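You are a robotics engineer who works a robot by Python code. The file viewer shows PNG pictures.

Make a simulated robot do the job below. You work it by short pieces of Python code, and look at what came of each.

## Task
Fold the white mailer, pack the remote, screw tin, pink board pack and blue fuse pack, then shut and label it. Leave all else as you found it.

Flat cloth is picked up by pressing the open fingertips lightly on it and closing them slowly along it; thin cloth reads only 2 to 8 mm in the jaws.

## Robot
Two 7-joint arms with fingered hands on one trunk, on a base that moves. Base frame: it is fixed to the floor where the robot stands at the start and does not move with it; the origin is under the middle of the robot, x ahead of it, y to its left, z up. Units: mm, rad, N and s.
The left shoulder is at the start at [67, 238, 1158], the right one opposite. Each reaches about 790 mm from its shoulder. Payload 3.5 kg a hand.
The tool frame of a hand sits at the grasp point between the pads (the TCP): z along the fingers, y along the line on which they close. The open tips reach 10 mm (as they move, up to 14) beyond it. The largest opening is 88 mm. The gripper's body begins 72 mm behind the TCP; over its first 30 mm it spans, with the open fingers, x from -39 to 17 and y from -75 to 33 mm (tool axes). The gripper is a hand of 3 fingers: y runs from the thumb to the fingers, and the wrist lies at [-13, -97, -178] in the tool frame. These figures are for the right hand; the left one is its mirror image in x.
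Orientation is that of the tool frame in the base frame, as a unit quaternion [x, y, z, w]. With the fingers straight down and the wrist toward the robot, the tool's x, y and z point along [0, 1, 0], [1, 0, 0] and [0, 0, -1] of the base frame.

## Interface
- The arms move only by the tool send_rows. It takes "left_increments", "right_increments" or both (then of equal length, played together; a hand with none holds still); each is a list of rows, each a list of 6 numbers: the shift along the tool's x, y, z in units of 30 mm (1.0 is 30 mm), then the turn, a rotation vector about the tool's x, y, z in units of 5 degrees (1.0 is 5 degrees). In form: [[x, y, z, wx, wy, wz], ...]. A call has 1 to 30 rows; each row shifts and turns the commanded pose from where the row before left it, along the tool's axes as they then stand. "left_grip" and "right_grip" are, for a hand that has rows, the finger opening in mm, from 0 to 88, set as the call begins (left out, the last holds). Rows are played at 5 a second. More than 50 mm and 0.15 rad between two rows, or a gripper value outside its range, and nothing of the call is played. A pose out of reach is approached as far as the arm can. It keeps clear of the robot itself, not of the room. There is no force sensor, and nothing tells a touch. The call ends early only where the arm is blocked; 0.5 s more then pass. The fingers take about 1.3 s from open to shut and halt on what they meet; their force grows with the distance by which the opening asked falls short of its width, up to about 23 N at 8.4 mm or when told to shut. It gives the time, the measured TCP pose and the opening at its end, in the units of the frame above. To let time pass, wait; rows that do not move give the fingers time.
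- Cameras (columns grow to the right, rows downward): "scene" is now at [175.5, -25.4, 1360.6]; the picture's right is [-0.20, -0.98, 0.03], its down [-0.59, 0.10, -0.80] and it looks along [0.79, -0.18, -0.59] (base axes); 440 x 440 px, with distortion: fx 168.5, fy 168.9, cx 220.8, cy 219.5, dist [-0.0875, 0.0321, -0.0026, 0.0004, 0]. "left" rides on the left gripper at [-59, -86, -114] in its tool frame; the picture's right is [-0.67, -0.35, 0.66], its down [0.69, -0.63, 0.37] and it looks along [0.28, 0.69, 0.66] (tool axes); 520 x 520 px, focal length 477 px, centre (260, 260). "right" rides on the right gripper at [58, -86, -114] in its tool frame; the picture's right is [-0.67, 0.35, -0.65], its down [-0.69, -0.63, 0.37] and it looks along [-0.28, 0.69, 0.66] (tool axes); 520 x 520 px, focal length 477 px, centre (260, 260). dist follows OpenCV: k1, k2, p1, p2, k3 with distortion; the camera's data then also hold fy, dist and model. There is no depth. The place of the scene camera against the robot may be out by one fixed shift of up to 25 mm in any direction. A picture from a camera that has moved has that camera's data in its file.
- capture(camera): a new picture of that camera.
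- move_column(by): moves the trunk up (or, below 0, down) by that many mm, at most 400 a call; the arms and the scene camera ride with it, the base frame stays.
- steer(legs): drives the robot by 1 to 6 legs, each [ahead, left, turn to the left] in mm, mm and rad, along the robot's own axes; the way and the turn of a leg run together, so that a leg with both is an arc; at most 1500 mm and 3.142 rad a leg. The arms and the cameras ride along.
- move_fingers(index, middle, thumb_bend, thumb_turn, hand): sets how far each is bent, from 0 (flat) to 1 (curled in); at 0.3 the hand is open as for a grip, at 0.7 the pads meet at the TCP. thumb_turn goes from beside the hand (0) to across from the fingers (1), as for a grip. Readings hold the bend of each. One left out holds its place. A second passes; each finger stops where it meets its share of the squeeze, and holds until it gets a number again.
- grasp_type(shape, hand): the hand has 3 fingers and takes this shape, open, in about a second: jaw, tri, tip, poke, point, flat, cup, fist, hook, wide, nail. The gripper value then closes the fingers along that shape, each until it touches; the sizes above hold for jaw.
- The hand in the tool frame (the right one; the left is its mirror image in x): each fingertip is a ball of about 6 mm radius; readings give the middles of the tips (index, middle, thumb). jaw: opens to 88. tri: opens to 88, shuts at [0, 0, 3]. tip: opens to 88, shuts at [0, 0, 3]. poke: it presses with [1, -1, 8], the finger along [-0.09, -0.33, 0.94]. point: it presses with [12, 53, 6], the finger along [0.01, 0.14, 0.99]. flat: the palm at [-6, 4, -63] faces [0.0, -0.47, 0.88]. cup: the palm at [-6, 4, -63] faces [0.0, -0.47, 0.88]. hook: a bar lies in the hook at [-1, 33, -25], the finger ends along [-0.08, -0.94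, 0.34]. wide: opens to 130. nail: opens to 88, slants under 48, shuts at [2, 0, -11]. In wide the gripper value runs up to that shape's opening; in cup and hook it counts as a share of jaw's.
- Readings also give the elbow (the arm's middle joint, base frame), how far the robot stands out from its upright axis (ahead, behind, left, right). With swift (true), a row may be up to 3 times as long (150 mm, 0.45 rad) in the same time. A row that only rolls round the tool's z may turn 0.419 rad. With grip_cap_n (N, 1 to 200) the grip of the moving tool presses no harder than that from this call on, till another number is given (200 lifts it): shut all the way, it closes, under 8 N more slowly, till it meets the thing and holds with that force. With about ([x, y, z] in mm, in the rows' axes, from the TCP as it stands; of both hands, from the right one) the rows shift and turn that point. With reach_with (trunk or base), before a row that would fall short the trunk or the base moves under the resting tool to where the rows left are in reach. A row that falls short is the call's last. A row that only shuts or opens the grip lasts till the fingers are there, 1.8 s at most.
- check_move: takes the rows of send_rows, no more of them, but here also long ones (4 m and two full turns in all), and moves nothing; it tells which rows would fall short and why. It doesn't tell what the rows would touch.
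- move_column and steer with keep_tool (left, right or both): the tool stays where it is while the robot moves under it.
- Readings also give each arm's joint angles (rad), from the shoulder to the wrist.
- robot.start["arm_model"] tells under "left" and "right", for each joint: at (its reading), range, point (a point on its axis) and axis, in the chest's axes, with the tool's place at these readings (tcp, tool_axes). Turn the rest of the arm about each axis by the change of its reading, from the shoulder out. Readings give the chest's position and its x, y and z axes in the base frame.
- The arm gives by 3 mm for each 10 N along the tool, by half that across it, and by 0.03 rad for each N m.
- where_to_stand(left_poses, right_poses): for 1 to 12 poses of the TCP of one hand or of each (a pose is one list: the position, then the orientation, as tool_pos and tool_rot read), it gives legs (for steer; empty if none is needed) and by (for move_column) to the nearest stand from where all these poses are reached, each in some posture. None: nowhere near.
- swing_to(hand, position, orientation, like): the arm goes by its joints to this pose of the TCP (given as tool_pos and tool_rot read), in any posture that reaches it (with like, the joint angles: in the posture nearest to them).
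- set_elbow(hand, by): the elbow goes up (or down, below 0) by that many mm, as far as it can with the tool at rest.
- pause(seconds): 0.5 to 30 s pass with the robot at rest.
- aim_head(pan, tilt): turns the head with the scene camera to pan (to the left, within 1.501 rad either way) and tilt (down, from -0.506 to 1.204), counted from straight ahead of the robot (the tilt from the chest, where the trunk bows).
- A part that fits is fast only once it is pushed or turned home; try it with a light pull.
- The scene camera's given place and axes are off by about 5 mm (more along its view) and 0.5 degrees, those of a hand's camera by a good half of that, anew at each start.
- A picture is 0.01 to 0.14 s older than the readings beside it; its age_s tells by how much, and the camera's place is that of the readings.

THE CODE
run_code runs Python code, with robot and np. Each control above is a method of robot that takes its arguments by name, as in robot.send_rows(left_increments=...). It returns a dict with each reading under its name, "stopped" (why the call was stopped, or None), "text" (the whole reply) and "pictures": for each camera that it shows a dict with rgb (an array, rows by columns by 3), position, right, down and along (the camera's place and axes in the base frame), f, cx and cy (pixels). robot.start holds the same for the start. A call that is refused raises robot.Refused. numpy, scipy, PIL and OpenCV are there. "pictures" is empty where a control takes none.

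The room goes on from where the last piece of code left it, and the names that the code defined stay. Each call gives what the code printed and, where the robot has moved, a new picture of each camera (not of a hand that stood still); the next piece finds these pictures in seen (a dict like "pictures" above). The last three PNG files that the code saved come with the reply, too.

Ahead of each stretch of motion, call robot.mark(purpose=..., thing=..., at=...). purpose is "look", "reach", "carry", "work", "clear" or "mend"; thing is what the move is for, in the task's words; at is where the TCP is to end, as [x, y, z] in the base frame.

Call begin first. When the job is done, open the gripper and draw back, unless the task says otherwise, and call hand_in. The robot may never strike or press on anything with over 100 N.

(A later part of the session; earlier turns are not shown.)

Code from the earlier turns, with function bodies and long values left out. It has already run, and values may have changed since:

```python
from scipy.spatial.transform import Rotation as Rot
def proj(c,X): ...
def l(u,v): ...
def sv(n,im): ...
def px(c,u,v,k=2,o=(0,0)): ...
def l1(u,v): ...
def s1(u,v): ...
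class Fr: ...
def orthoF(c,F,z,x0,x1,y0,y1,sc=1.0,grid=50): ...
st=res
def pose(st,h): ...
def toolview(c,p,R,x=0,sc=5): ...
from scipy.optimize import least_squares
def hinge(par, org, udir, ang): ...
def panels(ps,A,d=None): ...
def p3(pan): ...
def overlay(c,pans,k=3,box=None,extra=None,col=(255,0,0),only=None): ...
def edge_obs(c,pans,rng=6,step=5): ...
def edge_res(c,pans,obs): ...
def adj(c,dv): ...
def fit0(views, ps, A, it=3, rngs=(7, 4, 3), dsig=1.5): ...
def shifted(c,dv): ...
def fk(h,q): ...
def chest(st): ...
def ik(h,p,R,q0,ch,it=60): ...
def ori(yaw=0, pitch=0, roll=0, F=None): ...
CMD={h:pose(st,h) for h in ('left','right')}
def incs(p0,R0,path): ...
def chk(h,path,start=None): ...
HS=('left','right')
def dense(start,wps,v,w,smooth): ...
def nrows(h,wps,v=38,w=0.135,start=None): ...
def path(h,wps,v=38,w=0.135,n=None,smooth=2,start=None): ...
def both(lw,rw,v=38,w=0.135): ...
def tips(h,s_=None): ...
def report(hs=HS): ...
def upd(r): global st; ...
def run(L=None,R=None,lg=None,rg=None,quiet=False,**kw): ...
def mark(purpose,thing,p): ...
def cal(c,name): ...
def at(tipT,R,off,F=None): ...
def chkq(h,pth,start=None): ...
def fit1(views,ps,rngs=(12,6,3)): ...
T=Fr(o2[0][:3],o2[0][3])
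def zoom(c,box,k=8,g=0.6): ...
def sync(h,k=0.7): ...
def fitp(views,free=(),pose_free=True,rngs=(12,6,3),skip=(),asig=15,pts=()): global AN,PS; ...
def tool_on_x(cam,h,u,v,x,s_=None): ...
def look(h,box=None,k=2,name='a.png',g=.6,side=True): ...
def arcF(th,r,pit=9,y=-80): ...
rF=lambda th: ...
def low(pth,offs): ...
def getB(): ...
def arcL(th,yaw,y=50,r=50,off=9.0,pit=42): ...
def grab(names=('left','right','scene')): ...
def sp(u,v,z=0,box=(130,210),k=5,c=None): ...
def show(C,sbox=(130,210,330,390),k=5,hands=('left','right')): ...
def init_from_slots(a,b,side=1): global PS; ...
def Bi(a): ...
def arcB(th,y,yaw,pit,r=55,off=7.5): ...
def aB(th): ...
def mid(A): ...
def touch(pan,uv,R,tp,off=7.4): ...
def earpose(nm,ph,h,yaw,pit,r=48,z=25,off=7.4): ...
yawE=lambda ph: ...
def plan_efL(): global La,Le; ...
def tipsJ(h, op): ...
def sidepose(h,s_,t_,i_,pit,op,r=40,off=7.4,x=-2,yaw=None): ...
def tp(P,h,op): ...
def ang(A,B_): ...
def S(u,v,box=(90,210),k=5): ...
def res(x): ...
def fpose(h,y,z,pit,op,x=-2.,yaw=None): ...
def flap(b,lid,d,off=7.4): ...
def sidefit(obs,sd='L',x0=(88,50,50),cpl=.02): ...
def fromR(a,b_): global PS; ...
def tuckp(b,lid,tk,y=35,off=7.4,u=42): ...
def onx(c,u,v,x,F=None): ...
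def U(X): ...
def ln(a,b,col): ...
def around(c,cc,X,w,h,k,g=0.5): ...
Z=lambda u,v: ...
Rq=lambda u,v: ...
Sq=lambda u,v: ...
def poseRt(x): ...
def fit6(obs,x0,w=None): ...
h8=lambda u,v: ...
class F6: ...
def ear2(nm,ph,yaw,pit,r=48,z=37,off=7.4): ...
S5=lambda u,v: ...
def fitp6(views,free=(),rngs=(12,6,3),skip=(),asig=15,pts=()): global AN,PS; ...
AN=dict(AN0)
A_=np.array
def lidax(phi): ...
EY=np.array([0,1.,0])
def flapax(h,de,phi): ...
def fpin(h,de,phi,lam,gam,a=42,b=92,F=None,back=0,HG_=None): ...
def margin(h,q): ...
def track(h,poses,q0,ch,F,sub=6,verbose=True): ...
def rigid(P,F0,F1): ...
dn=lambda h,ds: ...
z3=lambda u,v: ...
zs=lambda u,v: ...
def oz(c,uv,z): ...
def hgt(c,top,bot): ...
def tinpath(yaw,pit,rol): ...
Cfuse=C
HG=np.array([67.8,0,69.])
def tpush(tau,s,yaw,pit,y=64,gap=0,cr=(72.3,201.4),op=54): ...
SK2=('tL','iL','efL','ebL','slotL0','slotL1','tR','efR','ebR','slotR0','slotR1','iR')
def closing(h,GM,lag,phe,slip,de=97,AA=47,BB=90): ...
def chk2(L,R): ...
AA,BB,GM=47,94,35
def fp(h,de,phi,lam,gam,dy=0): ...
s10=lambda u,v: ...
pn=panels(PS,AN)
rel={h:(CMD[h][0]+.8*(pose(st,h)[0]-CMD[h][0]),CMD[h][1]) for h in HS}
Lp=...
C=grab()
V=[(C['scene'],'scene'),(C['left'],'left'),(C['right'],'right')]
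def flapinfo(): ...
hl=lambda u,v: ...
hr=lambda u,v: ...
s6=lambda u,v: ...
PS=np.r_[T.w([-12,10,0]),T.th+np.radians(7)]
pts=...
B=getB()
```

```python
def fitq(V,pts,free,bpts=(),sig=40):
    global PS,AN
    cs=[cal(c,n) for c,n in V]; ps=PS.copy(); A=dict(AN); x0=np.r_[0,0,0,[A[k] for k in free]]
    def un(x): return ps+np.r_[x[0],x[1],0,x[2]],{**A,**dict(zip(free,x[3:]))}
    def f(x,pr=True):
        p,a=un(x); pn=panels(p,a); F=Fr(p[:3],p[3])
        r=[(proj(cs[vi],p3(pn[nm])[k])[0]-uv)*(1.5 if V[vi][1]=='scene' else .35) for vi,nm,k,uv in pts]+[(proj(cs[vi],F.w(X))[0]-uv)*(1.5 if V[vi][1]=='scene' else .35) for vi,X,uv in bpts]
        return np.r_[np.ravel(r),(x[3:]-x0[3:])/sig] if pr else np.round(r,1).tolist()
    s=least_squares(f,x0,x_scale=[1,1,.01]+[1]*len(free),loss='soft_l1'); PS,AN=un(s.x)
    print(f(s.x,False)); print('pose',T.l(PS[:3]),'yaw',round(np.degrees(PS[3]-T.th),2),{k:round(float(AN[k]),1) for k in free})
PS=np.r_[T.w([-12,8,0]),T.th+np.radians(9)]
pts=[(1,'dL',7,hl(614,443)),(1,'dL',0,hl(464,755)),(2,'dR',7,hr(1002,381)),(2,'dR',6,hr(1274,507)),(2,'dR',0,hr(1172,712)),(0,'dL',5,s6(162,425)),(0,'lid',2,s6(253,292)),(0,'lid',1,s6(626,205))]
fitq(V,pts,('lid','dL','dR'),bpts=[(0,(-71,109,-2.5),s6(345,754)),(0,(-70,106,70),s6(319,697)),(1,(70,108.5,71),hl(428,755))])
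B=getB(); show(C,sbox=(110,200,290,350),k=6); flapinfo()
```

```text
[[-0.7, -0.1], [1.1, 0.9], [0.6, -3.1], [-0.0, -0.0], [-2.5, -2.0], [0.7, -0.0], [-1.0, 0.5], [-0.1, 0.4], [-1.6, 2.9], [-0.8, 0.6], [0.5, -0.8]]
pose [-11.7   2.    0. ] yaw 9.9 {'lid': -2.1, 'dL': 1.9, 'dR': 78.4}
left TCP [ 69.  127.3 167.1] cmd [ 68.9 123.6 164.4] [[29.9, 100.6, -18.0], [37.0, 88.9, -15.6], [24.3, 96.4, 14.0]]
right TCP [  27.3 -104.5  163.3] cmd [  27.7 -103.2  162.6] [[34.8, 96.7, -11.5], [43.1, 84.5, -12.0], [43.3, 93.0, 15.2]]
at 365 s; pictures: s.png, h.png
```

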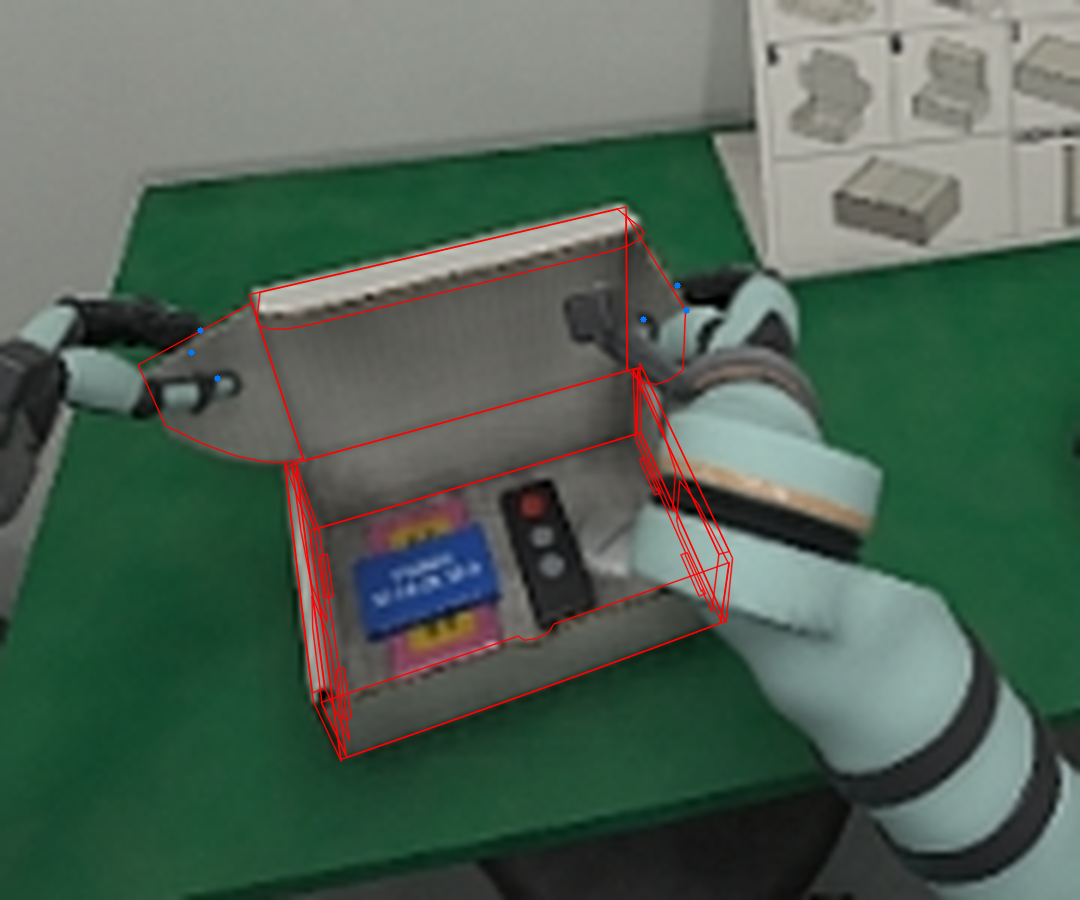

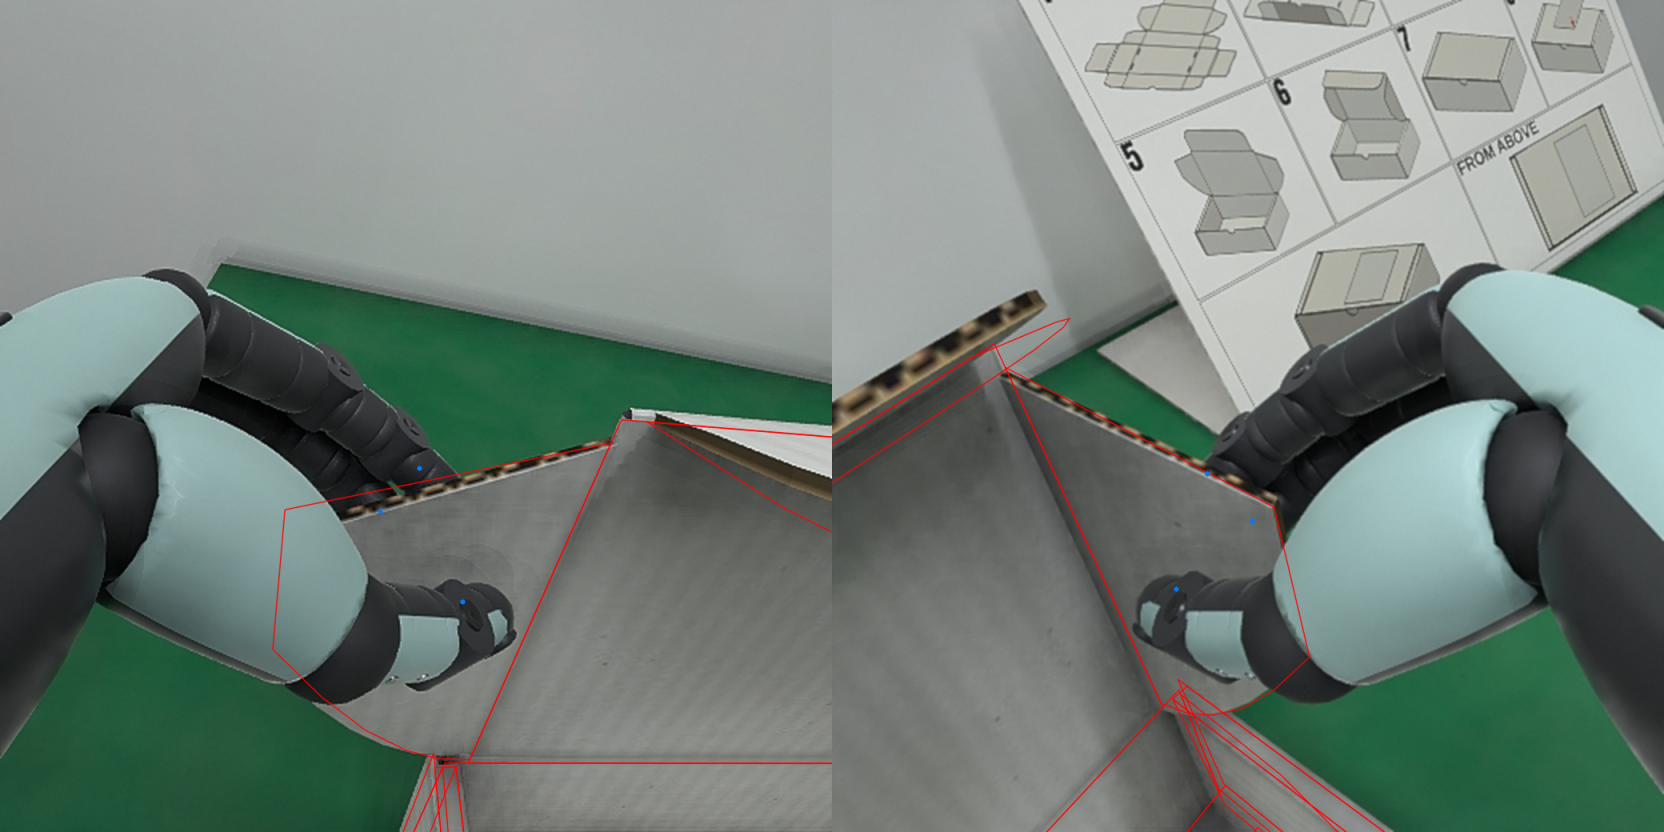

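```python
AN.update(dL=12,tuck=58,dR=76)
cams=fitp(V,free=('lid','dL','dR','tuck'),skip=SK2,rngs=(6,4,3))
B=getB(); show(C,sbox=(110,200,290,350),k=6); flapinfo()
```

```text
[(39, 0.18), (23, 0.08), (9, 0.27)] []
pose [-3.5  2.3  0. ] yaw 10.13 {'lid': (1.6, 0.6), 'dL': (8.7, 0.4), 'dR': (73.3, 0.6), 'tuck': (54.4, 0.4)}
left TCP [ 61.3 128.3 167.1] cmd [ 61.2 124.6 164.4] [[28.6, 99.7, -20.3], [36.1, 88.2, -18.0], [27.0, 97.5, 12.3]]
right TCP [  18.7 -103.4  163.3] cmd [  19.1 -102.1  162.6] [[37.7, 99.0, -6.7], [46.7, 87.3, -6.1], [43.8, 96.1, 20.8]]
at 365 s; pictures: s.png, h.png
```

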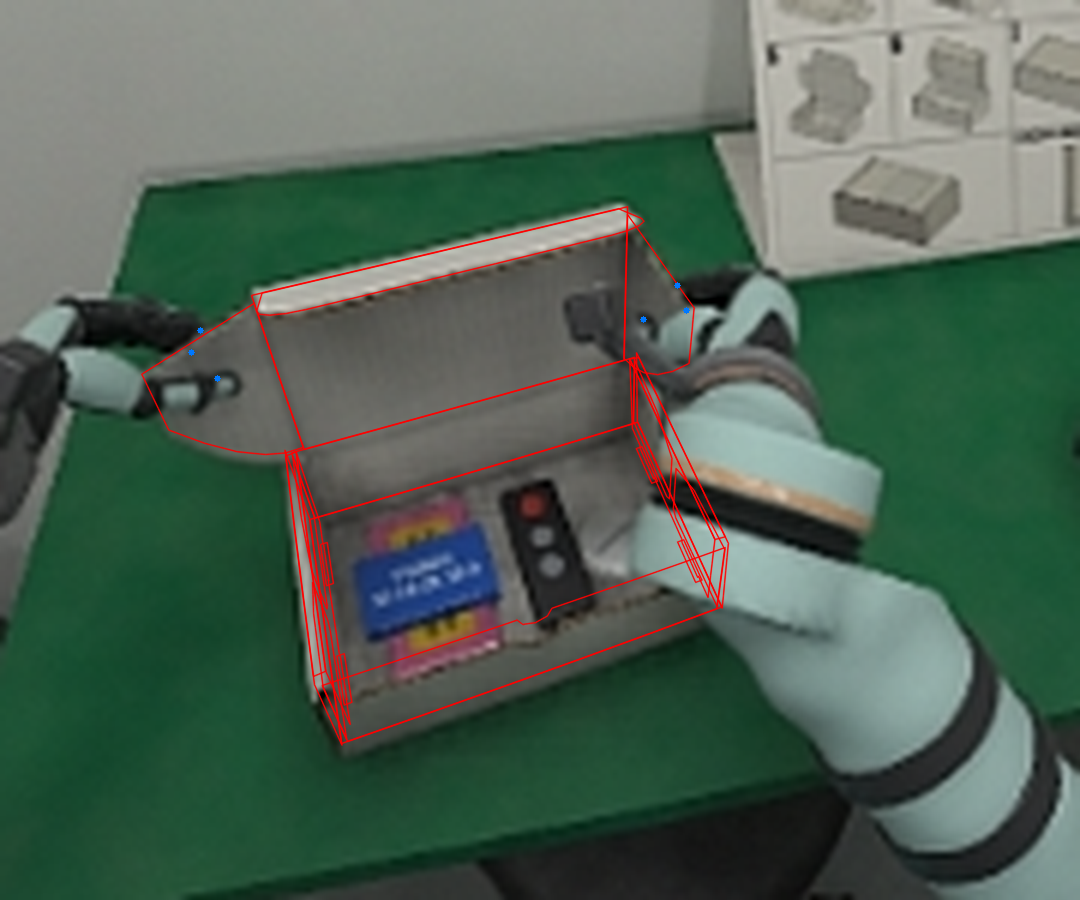

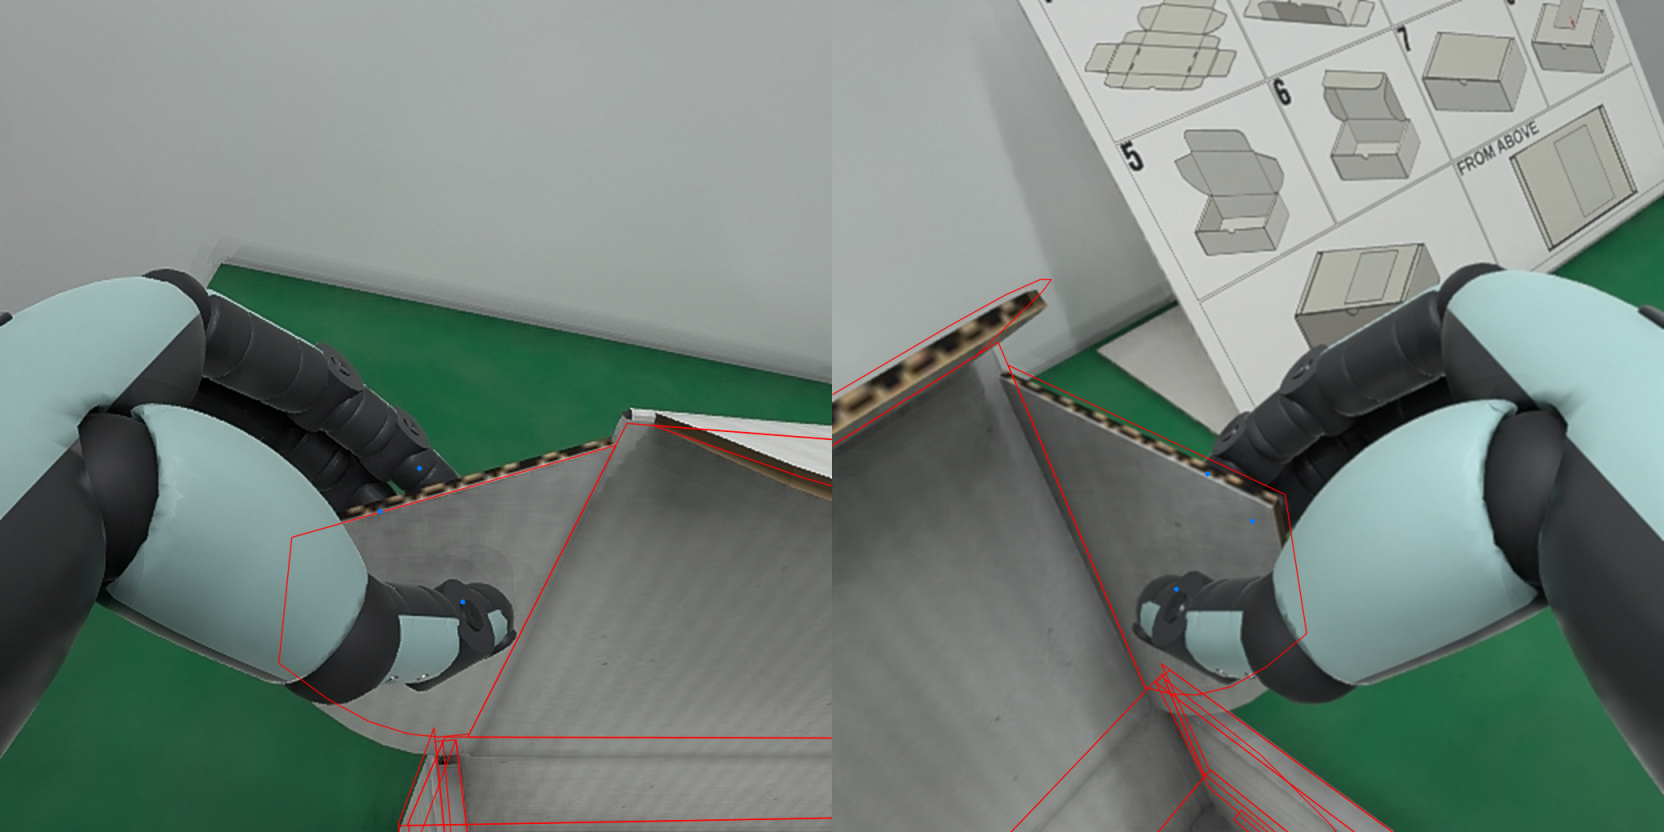

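```python
PS=np.r_[T.w([-11.3,2.2,0]),T.th+np.radians(10)]; AN.update(lid=-2.6,dL=8,dR=76,tuck=58); B=getB(); PH0=-1.3; flapinfo()
def fork(h,de,phi,dp,gam,a=43,b=92,op=15,gap=0):
    sg=1 if h=='left' else -1; eb,en=lidax(phi); ea,em=flapax(h,de,phi); R=fpin(h,dp,phi,0,gam)[1]
    f,_=tipsJ(h,op); fw=(B.R.T@R@f.T).T; k=np.argmax(fw@em); off=fw.mean(0); off=off+em*((fw[k]-off)@em)
    return B.w(HG+sg*97.2*EY+b*eb+a*ea-(8.0+gap)*em-off),R
sync('left',1); sync('right',.8)
P1=fpin('left',8,PH0,-4,GM,a=43,b=93,back=3.3)
Lf=[fpin('left',d,PH0,d-dp,GM,a=43,b=93,back=3.3) for d,dp in ((13,18),(21,26),(30,34),(40,41),(50,48),(59,54),(66,58),(69,59))]
Wl=[P1]+Lf+[fork('left',80,PH0,58,GM),fork('left',97,PH0,56,GM)]+[fork('left',97,f,56,GM+12*f/45) for f in (15,30,45)]
Wr=[CMD['right']]*9+[fork('right',85,PH0,60,GM),fork('right',97,PH0,56,GM)]+[fork('right',97,f,56,GM+12*f/45) for f in (15,30,45)]
print('\n'.join(l[:300] for l in chk2(Wl,Wr).split('\n') if 'fingertips' not in l))
print(B.l(P1[0]),B.l(CMD['left'][0]))
```

```text
left TCP [ 68.7 127.1 167.1] cmd [ 68.7 123.4 164.4] [[27.7, 100.8, -19.8], [35.0, 89.0, -18.3], [25.6, 96.2, 12.5]]
right TCP [  26.6 -104.6  163.3] cmd [  27.1 -103.3  162.6] [[36.8, 96.4, -9.8], [45.0, 84.1, -9.9], [44.1, 92.5, 17.2]]
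every row is in reach
[ 64.6 142.6 164. ] [ 68.7 127.1 167.1]
at 365 s; pictures: scene
```

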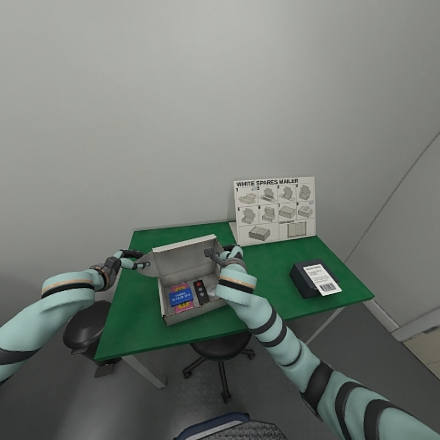

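```python
mark('mend','white mailer left dust flap',Lf[-1][0])
run(path('left',[P1],n=2),None,quiet=True)
run([CMD['left']],None,lg=0,grip_cap_n=200,quiet=True)
print(B.l(tips('left')).round(1).tolist())
run(Lf,None)
C=grab(); AN.update(dL=68)
V=[(C['scene'],'scene'),(C['left'],'left'),(C['right'],'right')]
show(C,sbox=(110,200,290,350),k=6); flapinfo()
```

```text
[[69.8, 136.8, 164.5], [69.5, 146.2, 153.2], [60.9, 139.4, 160.7]]
t 370.1
left T [ -3.3 118.7 162.3] err [ 0.5 -1.8 -2.5] [-0.   0.2 -0.2] open 0.0 wide [0.7, 0.69, 0.71, 1.0] 
   tips [[-5.1, 4.1, 4.7], [5.0, 7.5, 2.9], [1.5, -2.7, 1.3]] -> [[4.5, 120.1, 163.6], [-1.2, 125.8, 156.5], [-4.1, 116.1, 160.4]] 
   q [0.5, 0.15, -0.52, 2.17, 0.16, -2.16, 2.69] elbow [-324.3  251.7   73.7]
left TCP [ 28.1 113.3 162.3] cmd [ 28.  115.2 164.8] [[37.4, 93.9, -2.3], [44.0, 86.7, -6.8], [45.0, 90.5, 3.4]]
right TCP [  26.3 -105.1  163.4] cmd [  26.7 -104.4  163.2] [[37.7, 96.1, -10.5], [45.5, 84.2, -10.3], [44.5, 92.6, 16.9]]
at 370 s; pictures: scene, left, s.png, h.png
```

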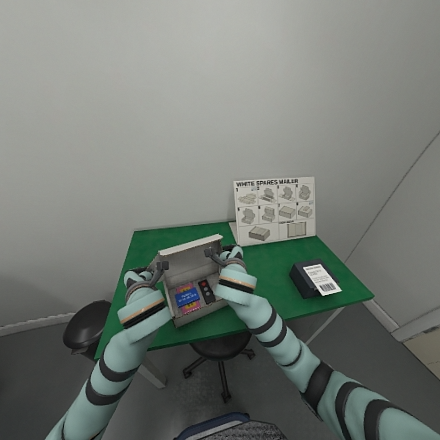

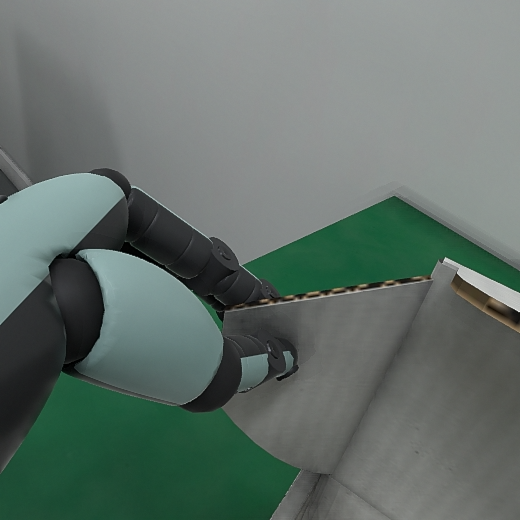

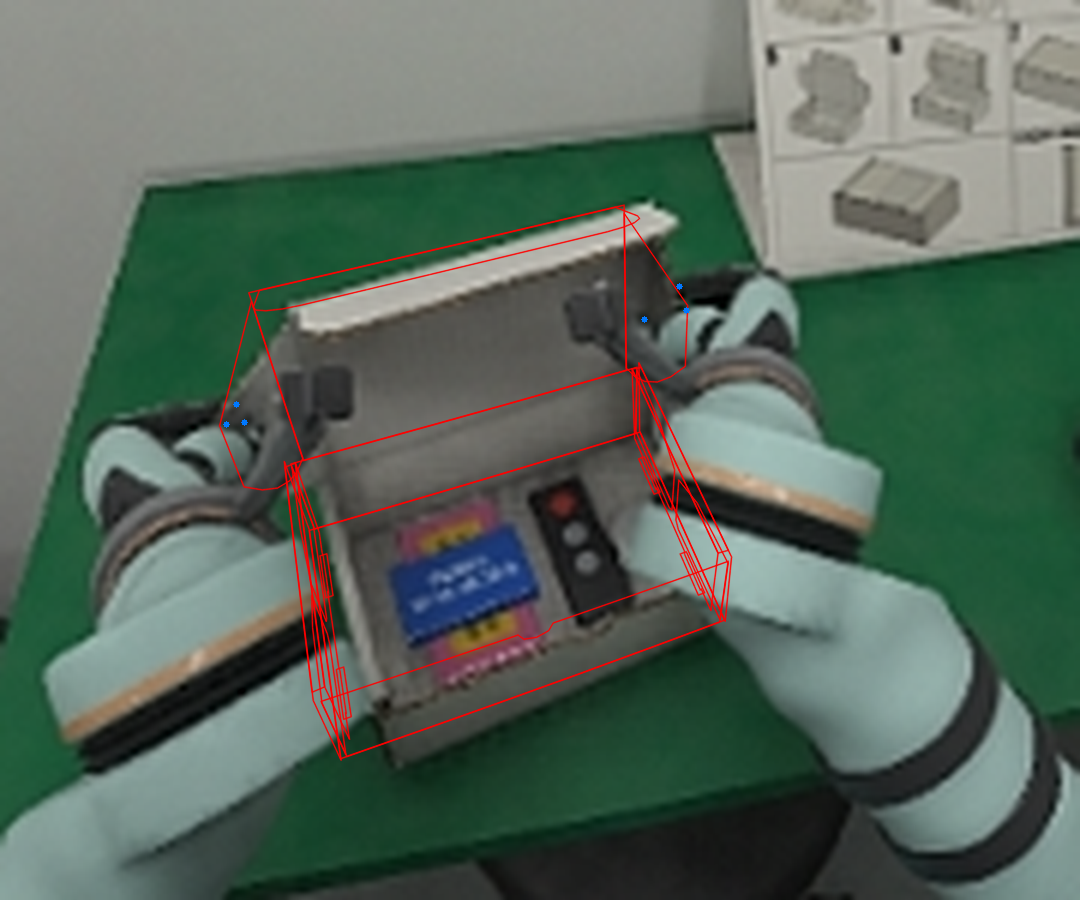

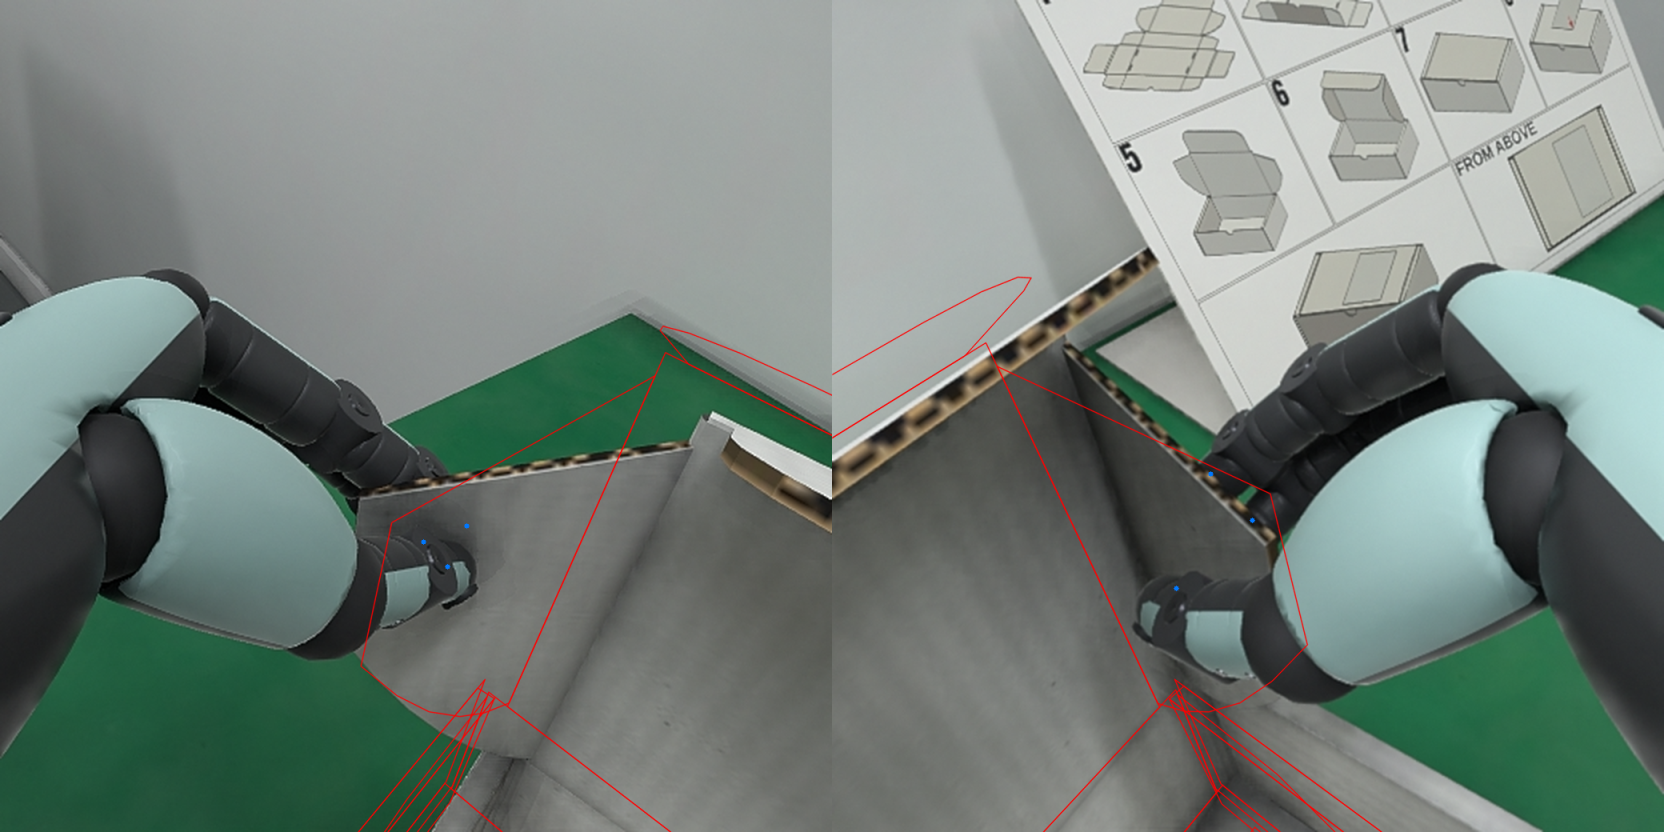

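```python
PS=np.r_[T.w([-15,-18,0]),T.th+np.radians(12)]; AN.update(dL=45,dR=100)
pts=[(1,'dL',7,hl(691,449)),(1,'dL',0,hl(527,758)),(1,'dL',6,hl(361,498)),(2,'dR',7,hr(1064,349)),(2,'dR',6,hr(1268,546)),(0,'lid',2,s6(291,309)),(0,'lid',1,s6(650,204))]
fitq(V,pts,('lid','dL','dR'),bpts=[(0,(-71,109,-2.5),s6(397,768)),(0,(-70,106,70),s6(382,705)),(1,(70,108.5,71),hl(483,750))])
B=getB(); show(C,sbox=(110,200,290,350),k=6); flapinfo()
```

```text
[[-0.2, 1.1], [0.5, 1.5], [-0.9, -0.1], [0.3, -3.1], [-0.7, -1.2], [-1.9, 0.6], [0.6, 0.0], [-1.4, 1.0], [-2.1, 0.3], [3.6, -3.2]]
pose [-13. -18.   0.] yaw 14.1 {'lid': 0.2, 'dL': 33.0, 'dR': 102.2}
left TCP [ 42.7 130.3 162.3] cmd [ 42.7 132.1 164.8] [[35.2, 95.1, -5.4], [43.4, 88.1, -5.5], [38.9, 92.1, 3.5]]
right TCP [ 25.3 -87.4 163.4] cmd [ 25.7 -86.8 163.2] [[30.0, 97.7, -8.9], [37.8, 86.2, -11.7], [46.8, 94.8, 13.9]]
at 370 s; pictures: s.png, h.png
```

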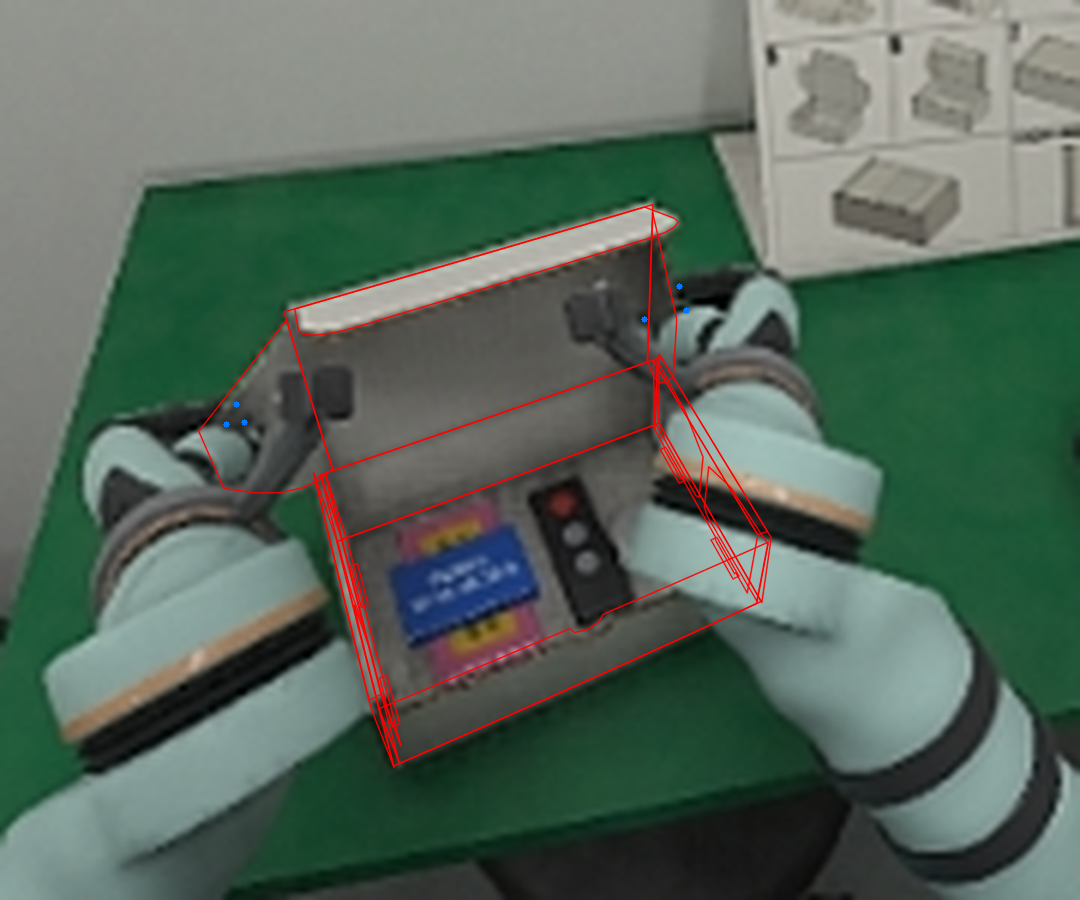

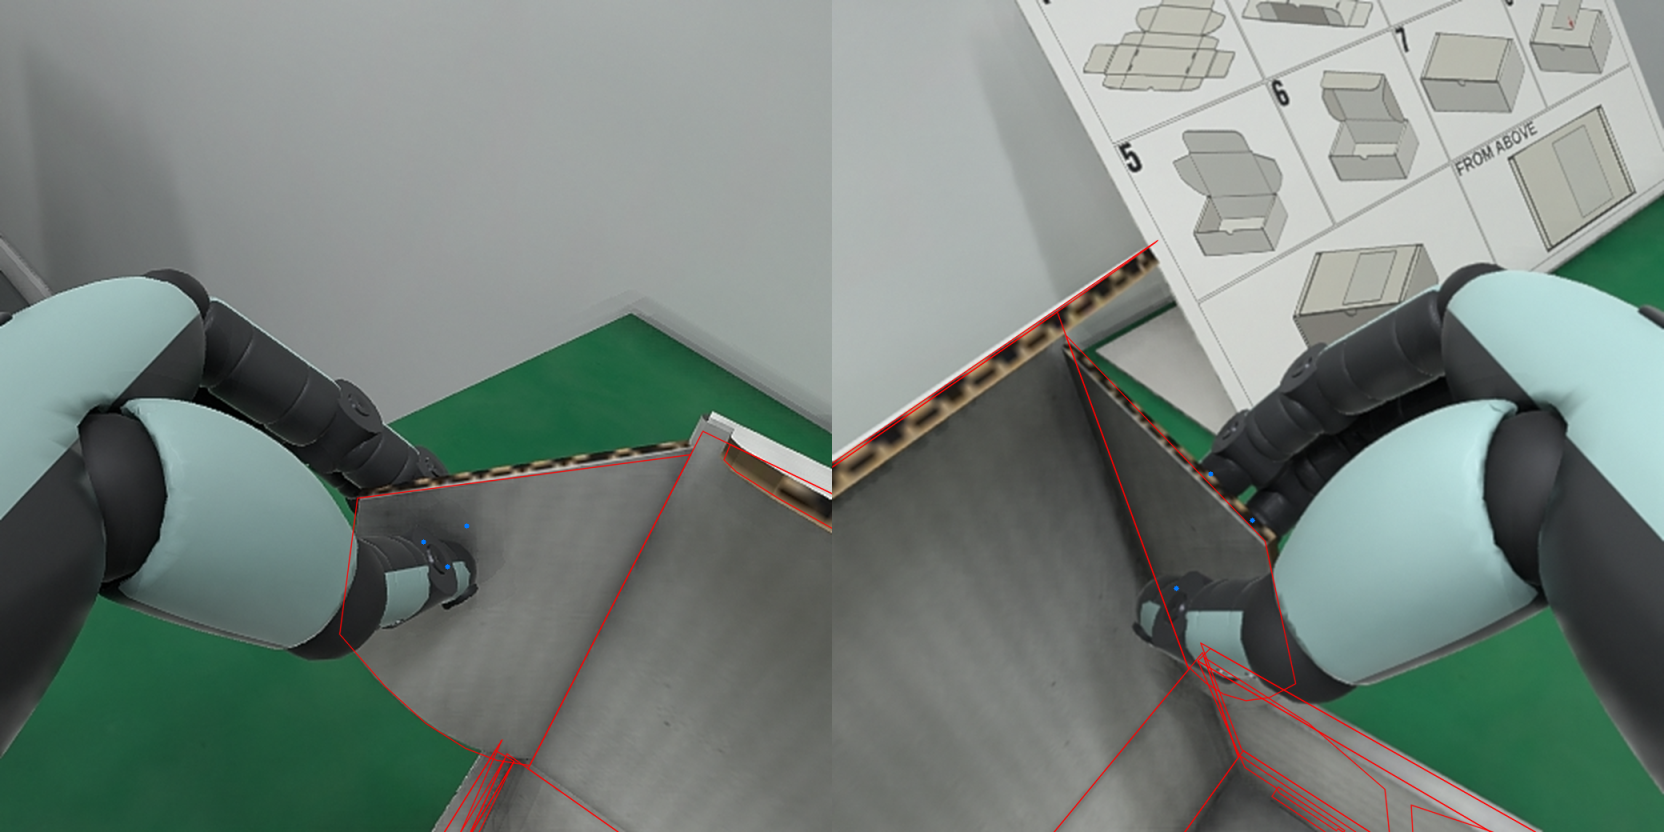

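```python
mark('mend','white mailer dust flaps',CMD['right'][0])
run(None,[CMD['right']],rg=0,grip_cap_n=14)
C=grab(); V=[(C['scene'],'scene'),(C['left'],'left'),(C['right'],'right')]
show(C,sbox=(110,200,290,350),k=6); flapinfo()
```

```text
t 371.7
right T [ 32.4 -94.5 163.6] err [-0.8  1.4  0.4] [-0.  -0.3 -0.2] open 6.2 wide [0.65, 0.67, 0.73, 1.0] 
   tips [[4.5, 12.9, 2.9], [-9.8, 8.9, 3.1], [0.8, -2.5, 1.3]] -> [[43.1, -103.2, 165.8], [34.3, -103.8, 153.8], [32.5, -91.6, 163.5]] 
   q [0.53, 0.1, -0.45, 2.06, 0.08, -1.85, 2.44] elbow [-317.2 -246.3   80.4]
left TCP [ 42.5 129.9 162.1] cmd [ 42.7 132.1 164.8] [[35.0, 94.9, -5.0], [43.5, 87.0, -4.2], [37.6, 92.0, 4.7]]
right TCP [ 25.4 -85.2 163.6] cmd [ 25.7 -86.8 163.2] [[31.0, 97.7, -5.7], [40.2, 86.0, -6.1], [41.4, 95.6, 6.2]]
at 372 s; pictures: scene, right, s.png, h.png
```

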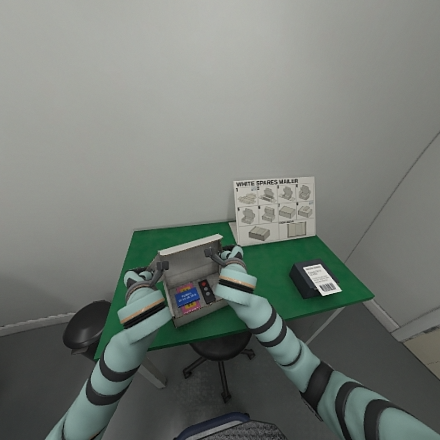

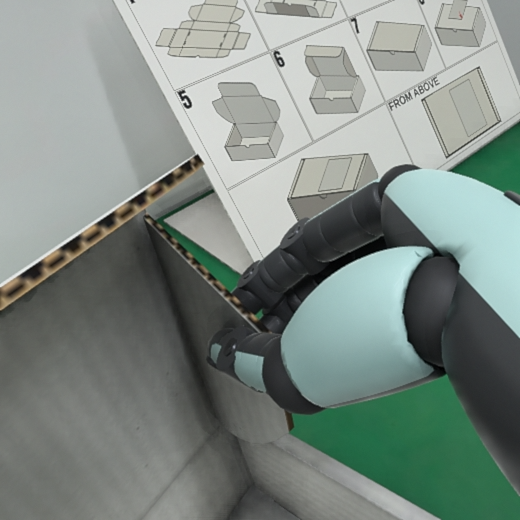

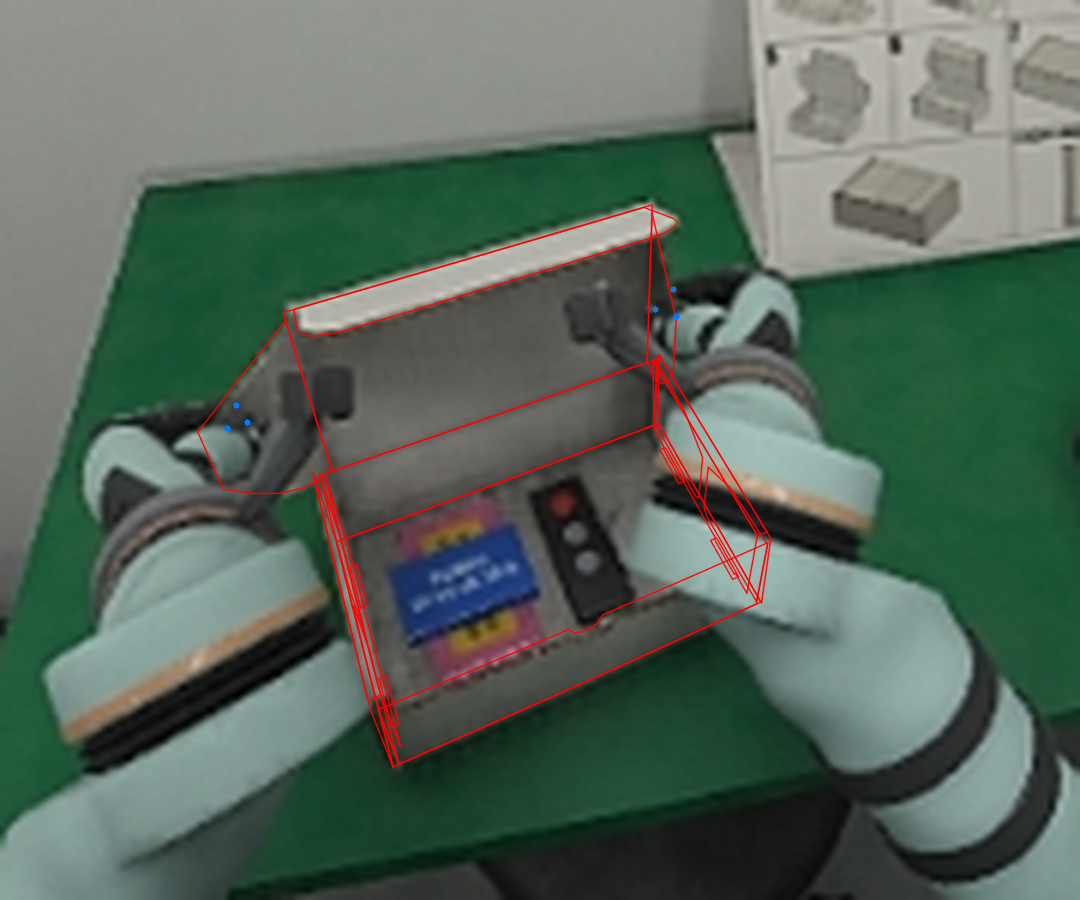

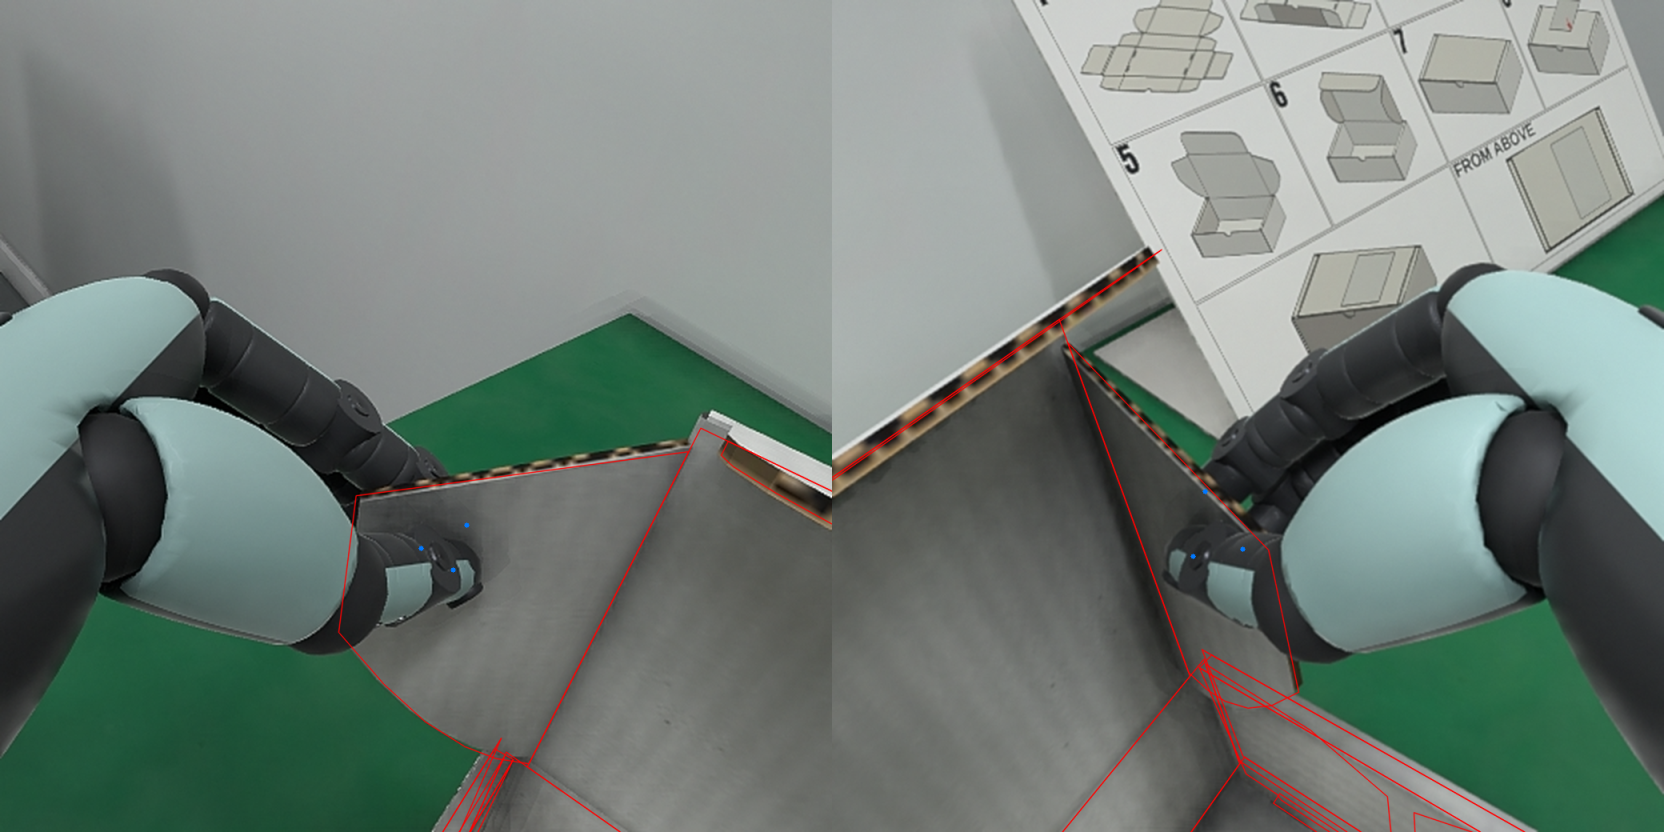

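```python
sv('a.png',np.hstack([zoom(C['left'],(275,440,365,520),9,.5),zoom(C['right'],(185,395,275,475),9,.5)]))
sv('b.png',np.hstack([zoom(Cfuse['scene'],(150,250,190,290),18,.6),zoom(C['scene'],(150,260,190,300),18,.6)]))
```

```text
at 372 s; pictures: a.png, b.png
```

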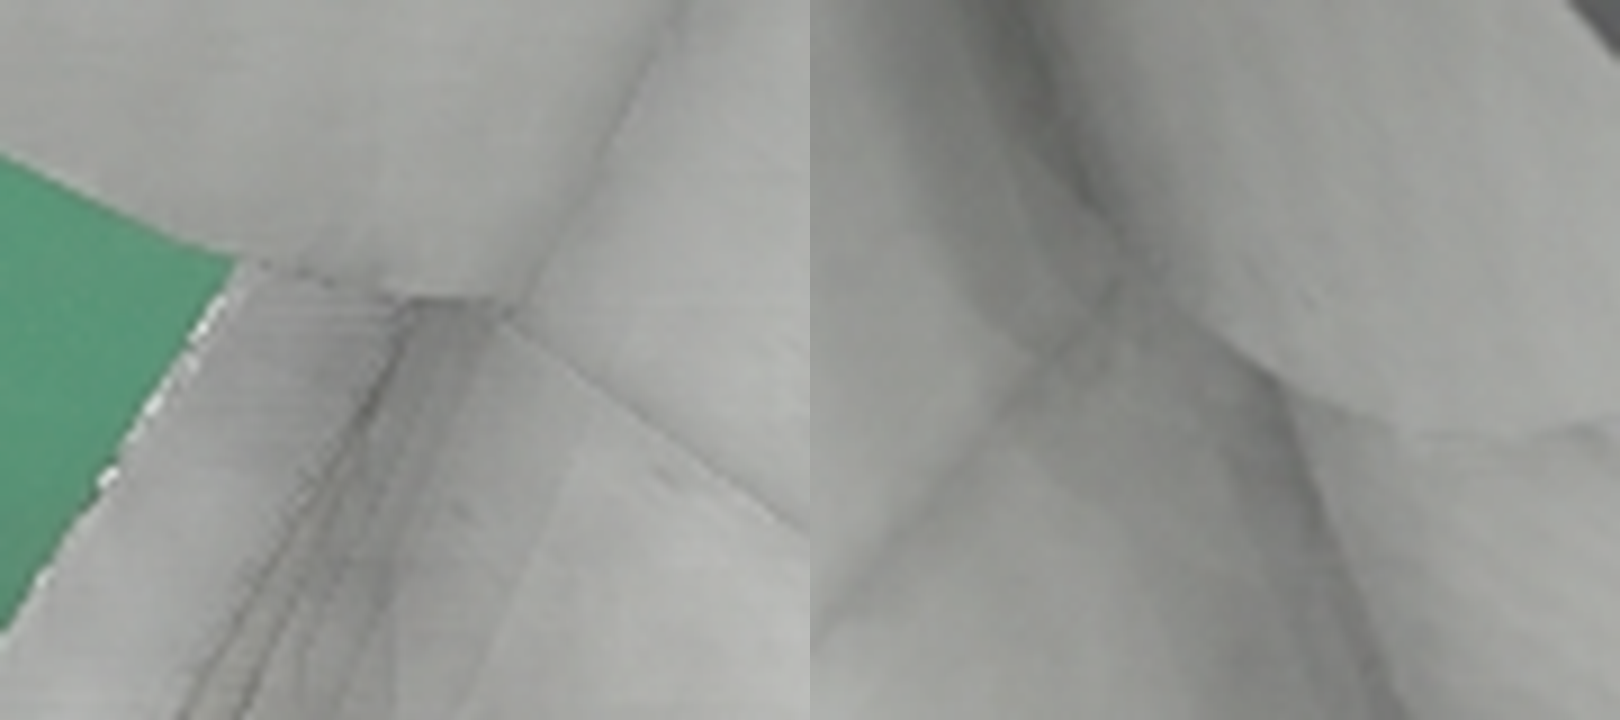

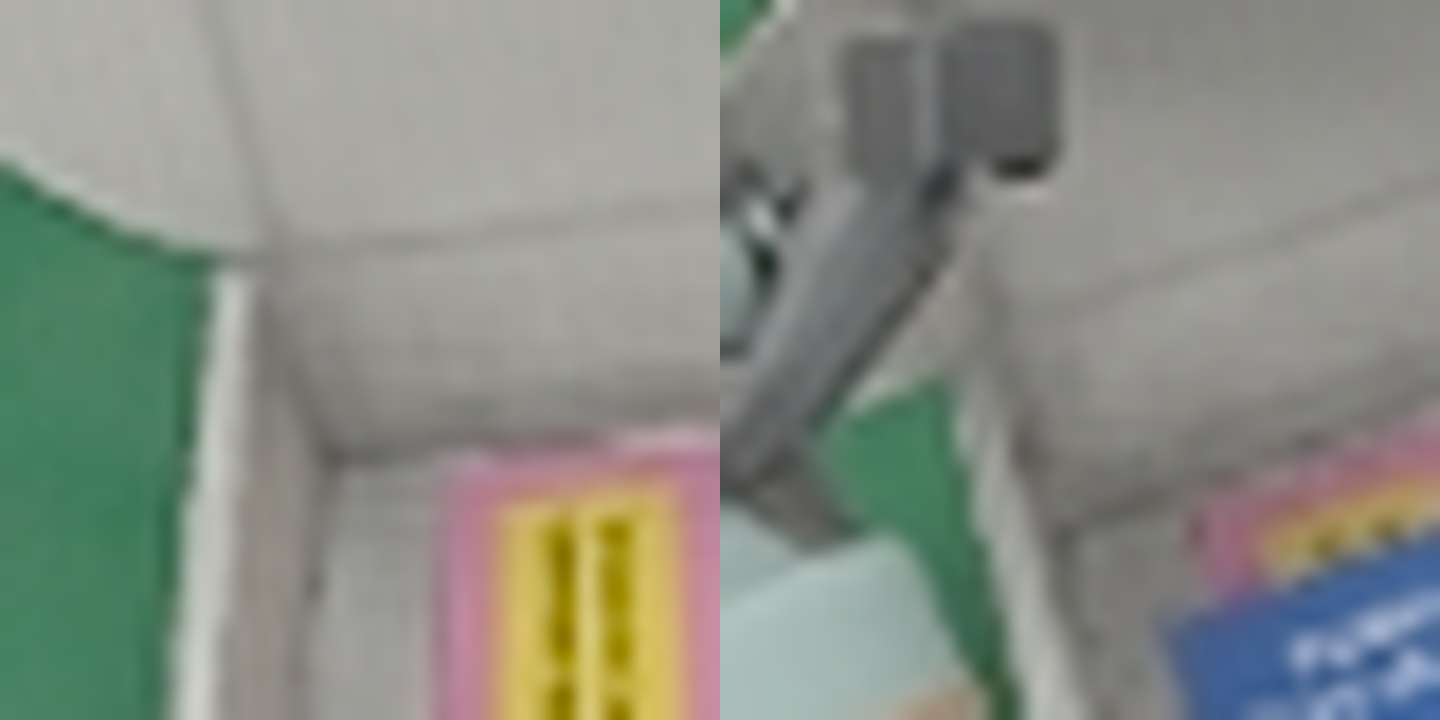

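```python
PS[3]-=np.radians(0.7); B=getB()
def gstate(h,de,phi):
    sg=1 if h=='left' else -1; p,R=CMD[h]; pm,Rm=pose(st,h); ft=np.array(st[h+'_fingertips']); c=(ft[:2].mean(0)+ft[2])/2
    X=B.l(pm+Rm@c)-HG-sg*97.2*EY; eb,en=lidax(phi); ea,em=flapax(h,de,phi)
    y=B.R.T@R[:,1]; dp=np.degrees(np.arctan2(-(-y)@(sg*EY),(-y)@en))
    return dict(c=c,a=X@ea,b=X@eb,m=X@em,R=B.R.T@R,phi=phi,dp=dp,err=pm+Rm@c-(p+R@c))
def gpose(h,G,de,phi,dp=None,slip=0,dz=0,dm=0):
    sg=1 if h=='left' else -1; eb,en=lidax(phi); ea,em=flapax(h,de,phi); dp=G['dp'] if dp is None else dp
    eb0,_=lidax(G['phi']); R=Rot.from_rotvec(sg*eb0*np.radians(dp-G['dp'])).as_matrix()@G['R']
    R=Rot.from_rotvec(-EY*np.radians(phi-slip-G['phi'])).as_matrix()@R; R=B.R@R
    X=HG+sg*97.2*EY+G['a']*ea+G['b']*eb+(G['m']+dm)*em+[0,0,dz]
    return B.w(X)-R@G['c']-G['err'],R
GL,GR=gstate('left',33.5,1.3),gstate('right',102,1.3)
for G,h,d in ((GL,'left',33.5),(GR,'right',102)): print({k:np.round(v,1).tolist() for k,v in G.items() if k!='R'},(gpose(h,G,d,1.3)[0]-CMD[h][0]).round(2))
seq=[(-1,33.5),(-6,33.5),(-12,33.5),(-18,34),(-23,37),(-25,44),(-25,53),(-25,62),(-25,69),(-25,72)]
Lp=[gpose('left',GL,d,f,dz=-.8) for f,d in seq]; Rp=[gpose('right',GR,102-6*(d-33.5)/38.5,f,dz=-.8) for f,d in seq]
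print(chk2(Lp,Rp).split('\n')[0]); print(B.l(Lp[-1][0]),B.l(Rp[-1][0]))
print(B.R.T@Lp[-1][1][:,2],B.R.T@Rp[-1][1][:,2])
```

```text
{'c': [0.8, 0.8, 2.8], 'a': 39.9, 'b': 91.4, 'm': 1.1, 'phi': 1.3, 'dp': 55.6, 'err': [-0.3, -2.2, -2.7]} [0. 0. 0.]
{'c': [-0.9, 4.2, 2.2], 'a': 37.9, 'b': 93.5, 'm': 0.7, 'phi': 1.3, 'dp': 73.1, 'err': [-0.3, 1.5, 0.5]} [ 0. -0.  0.]
every row is in reach
[ 71.1 111.2 172.8] [ 72.4 -90.4 171.2]
[ 0.3 -0.5 -0.8] [ 0.5  0.2 -0.9]
at 372 s; pictures: scene
```

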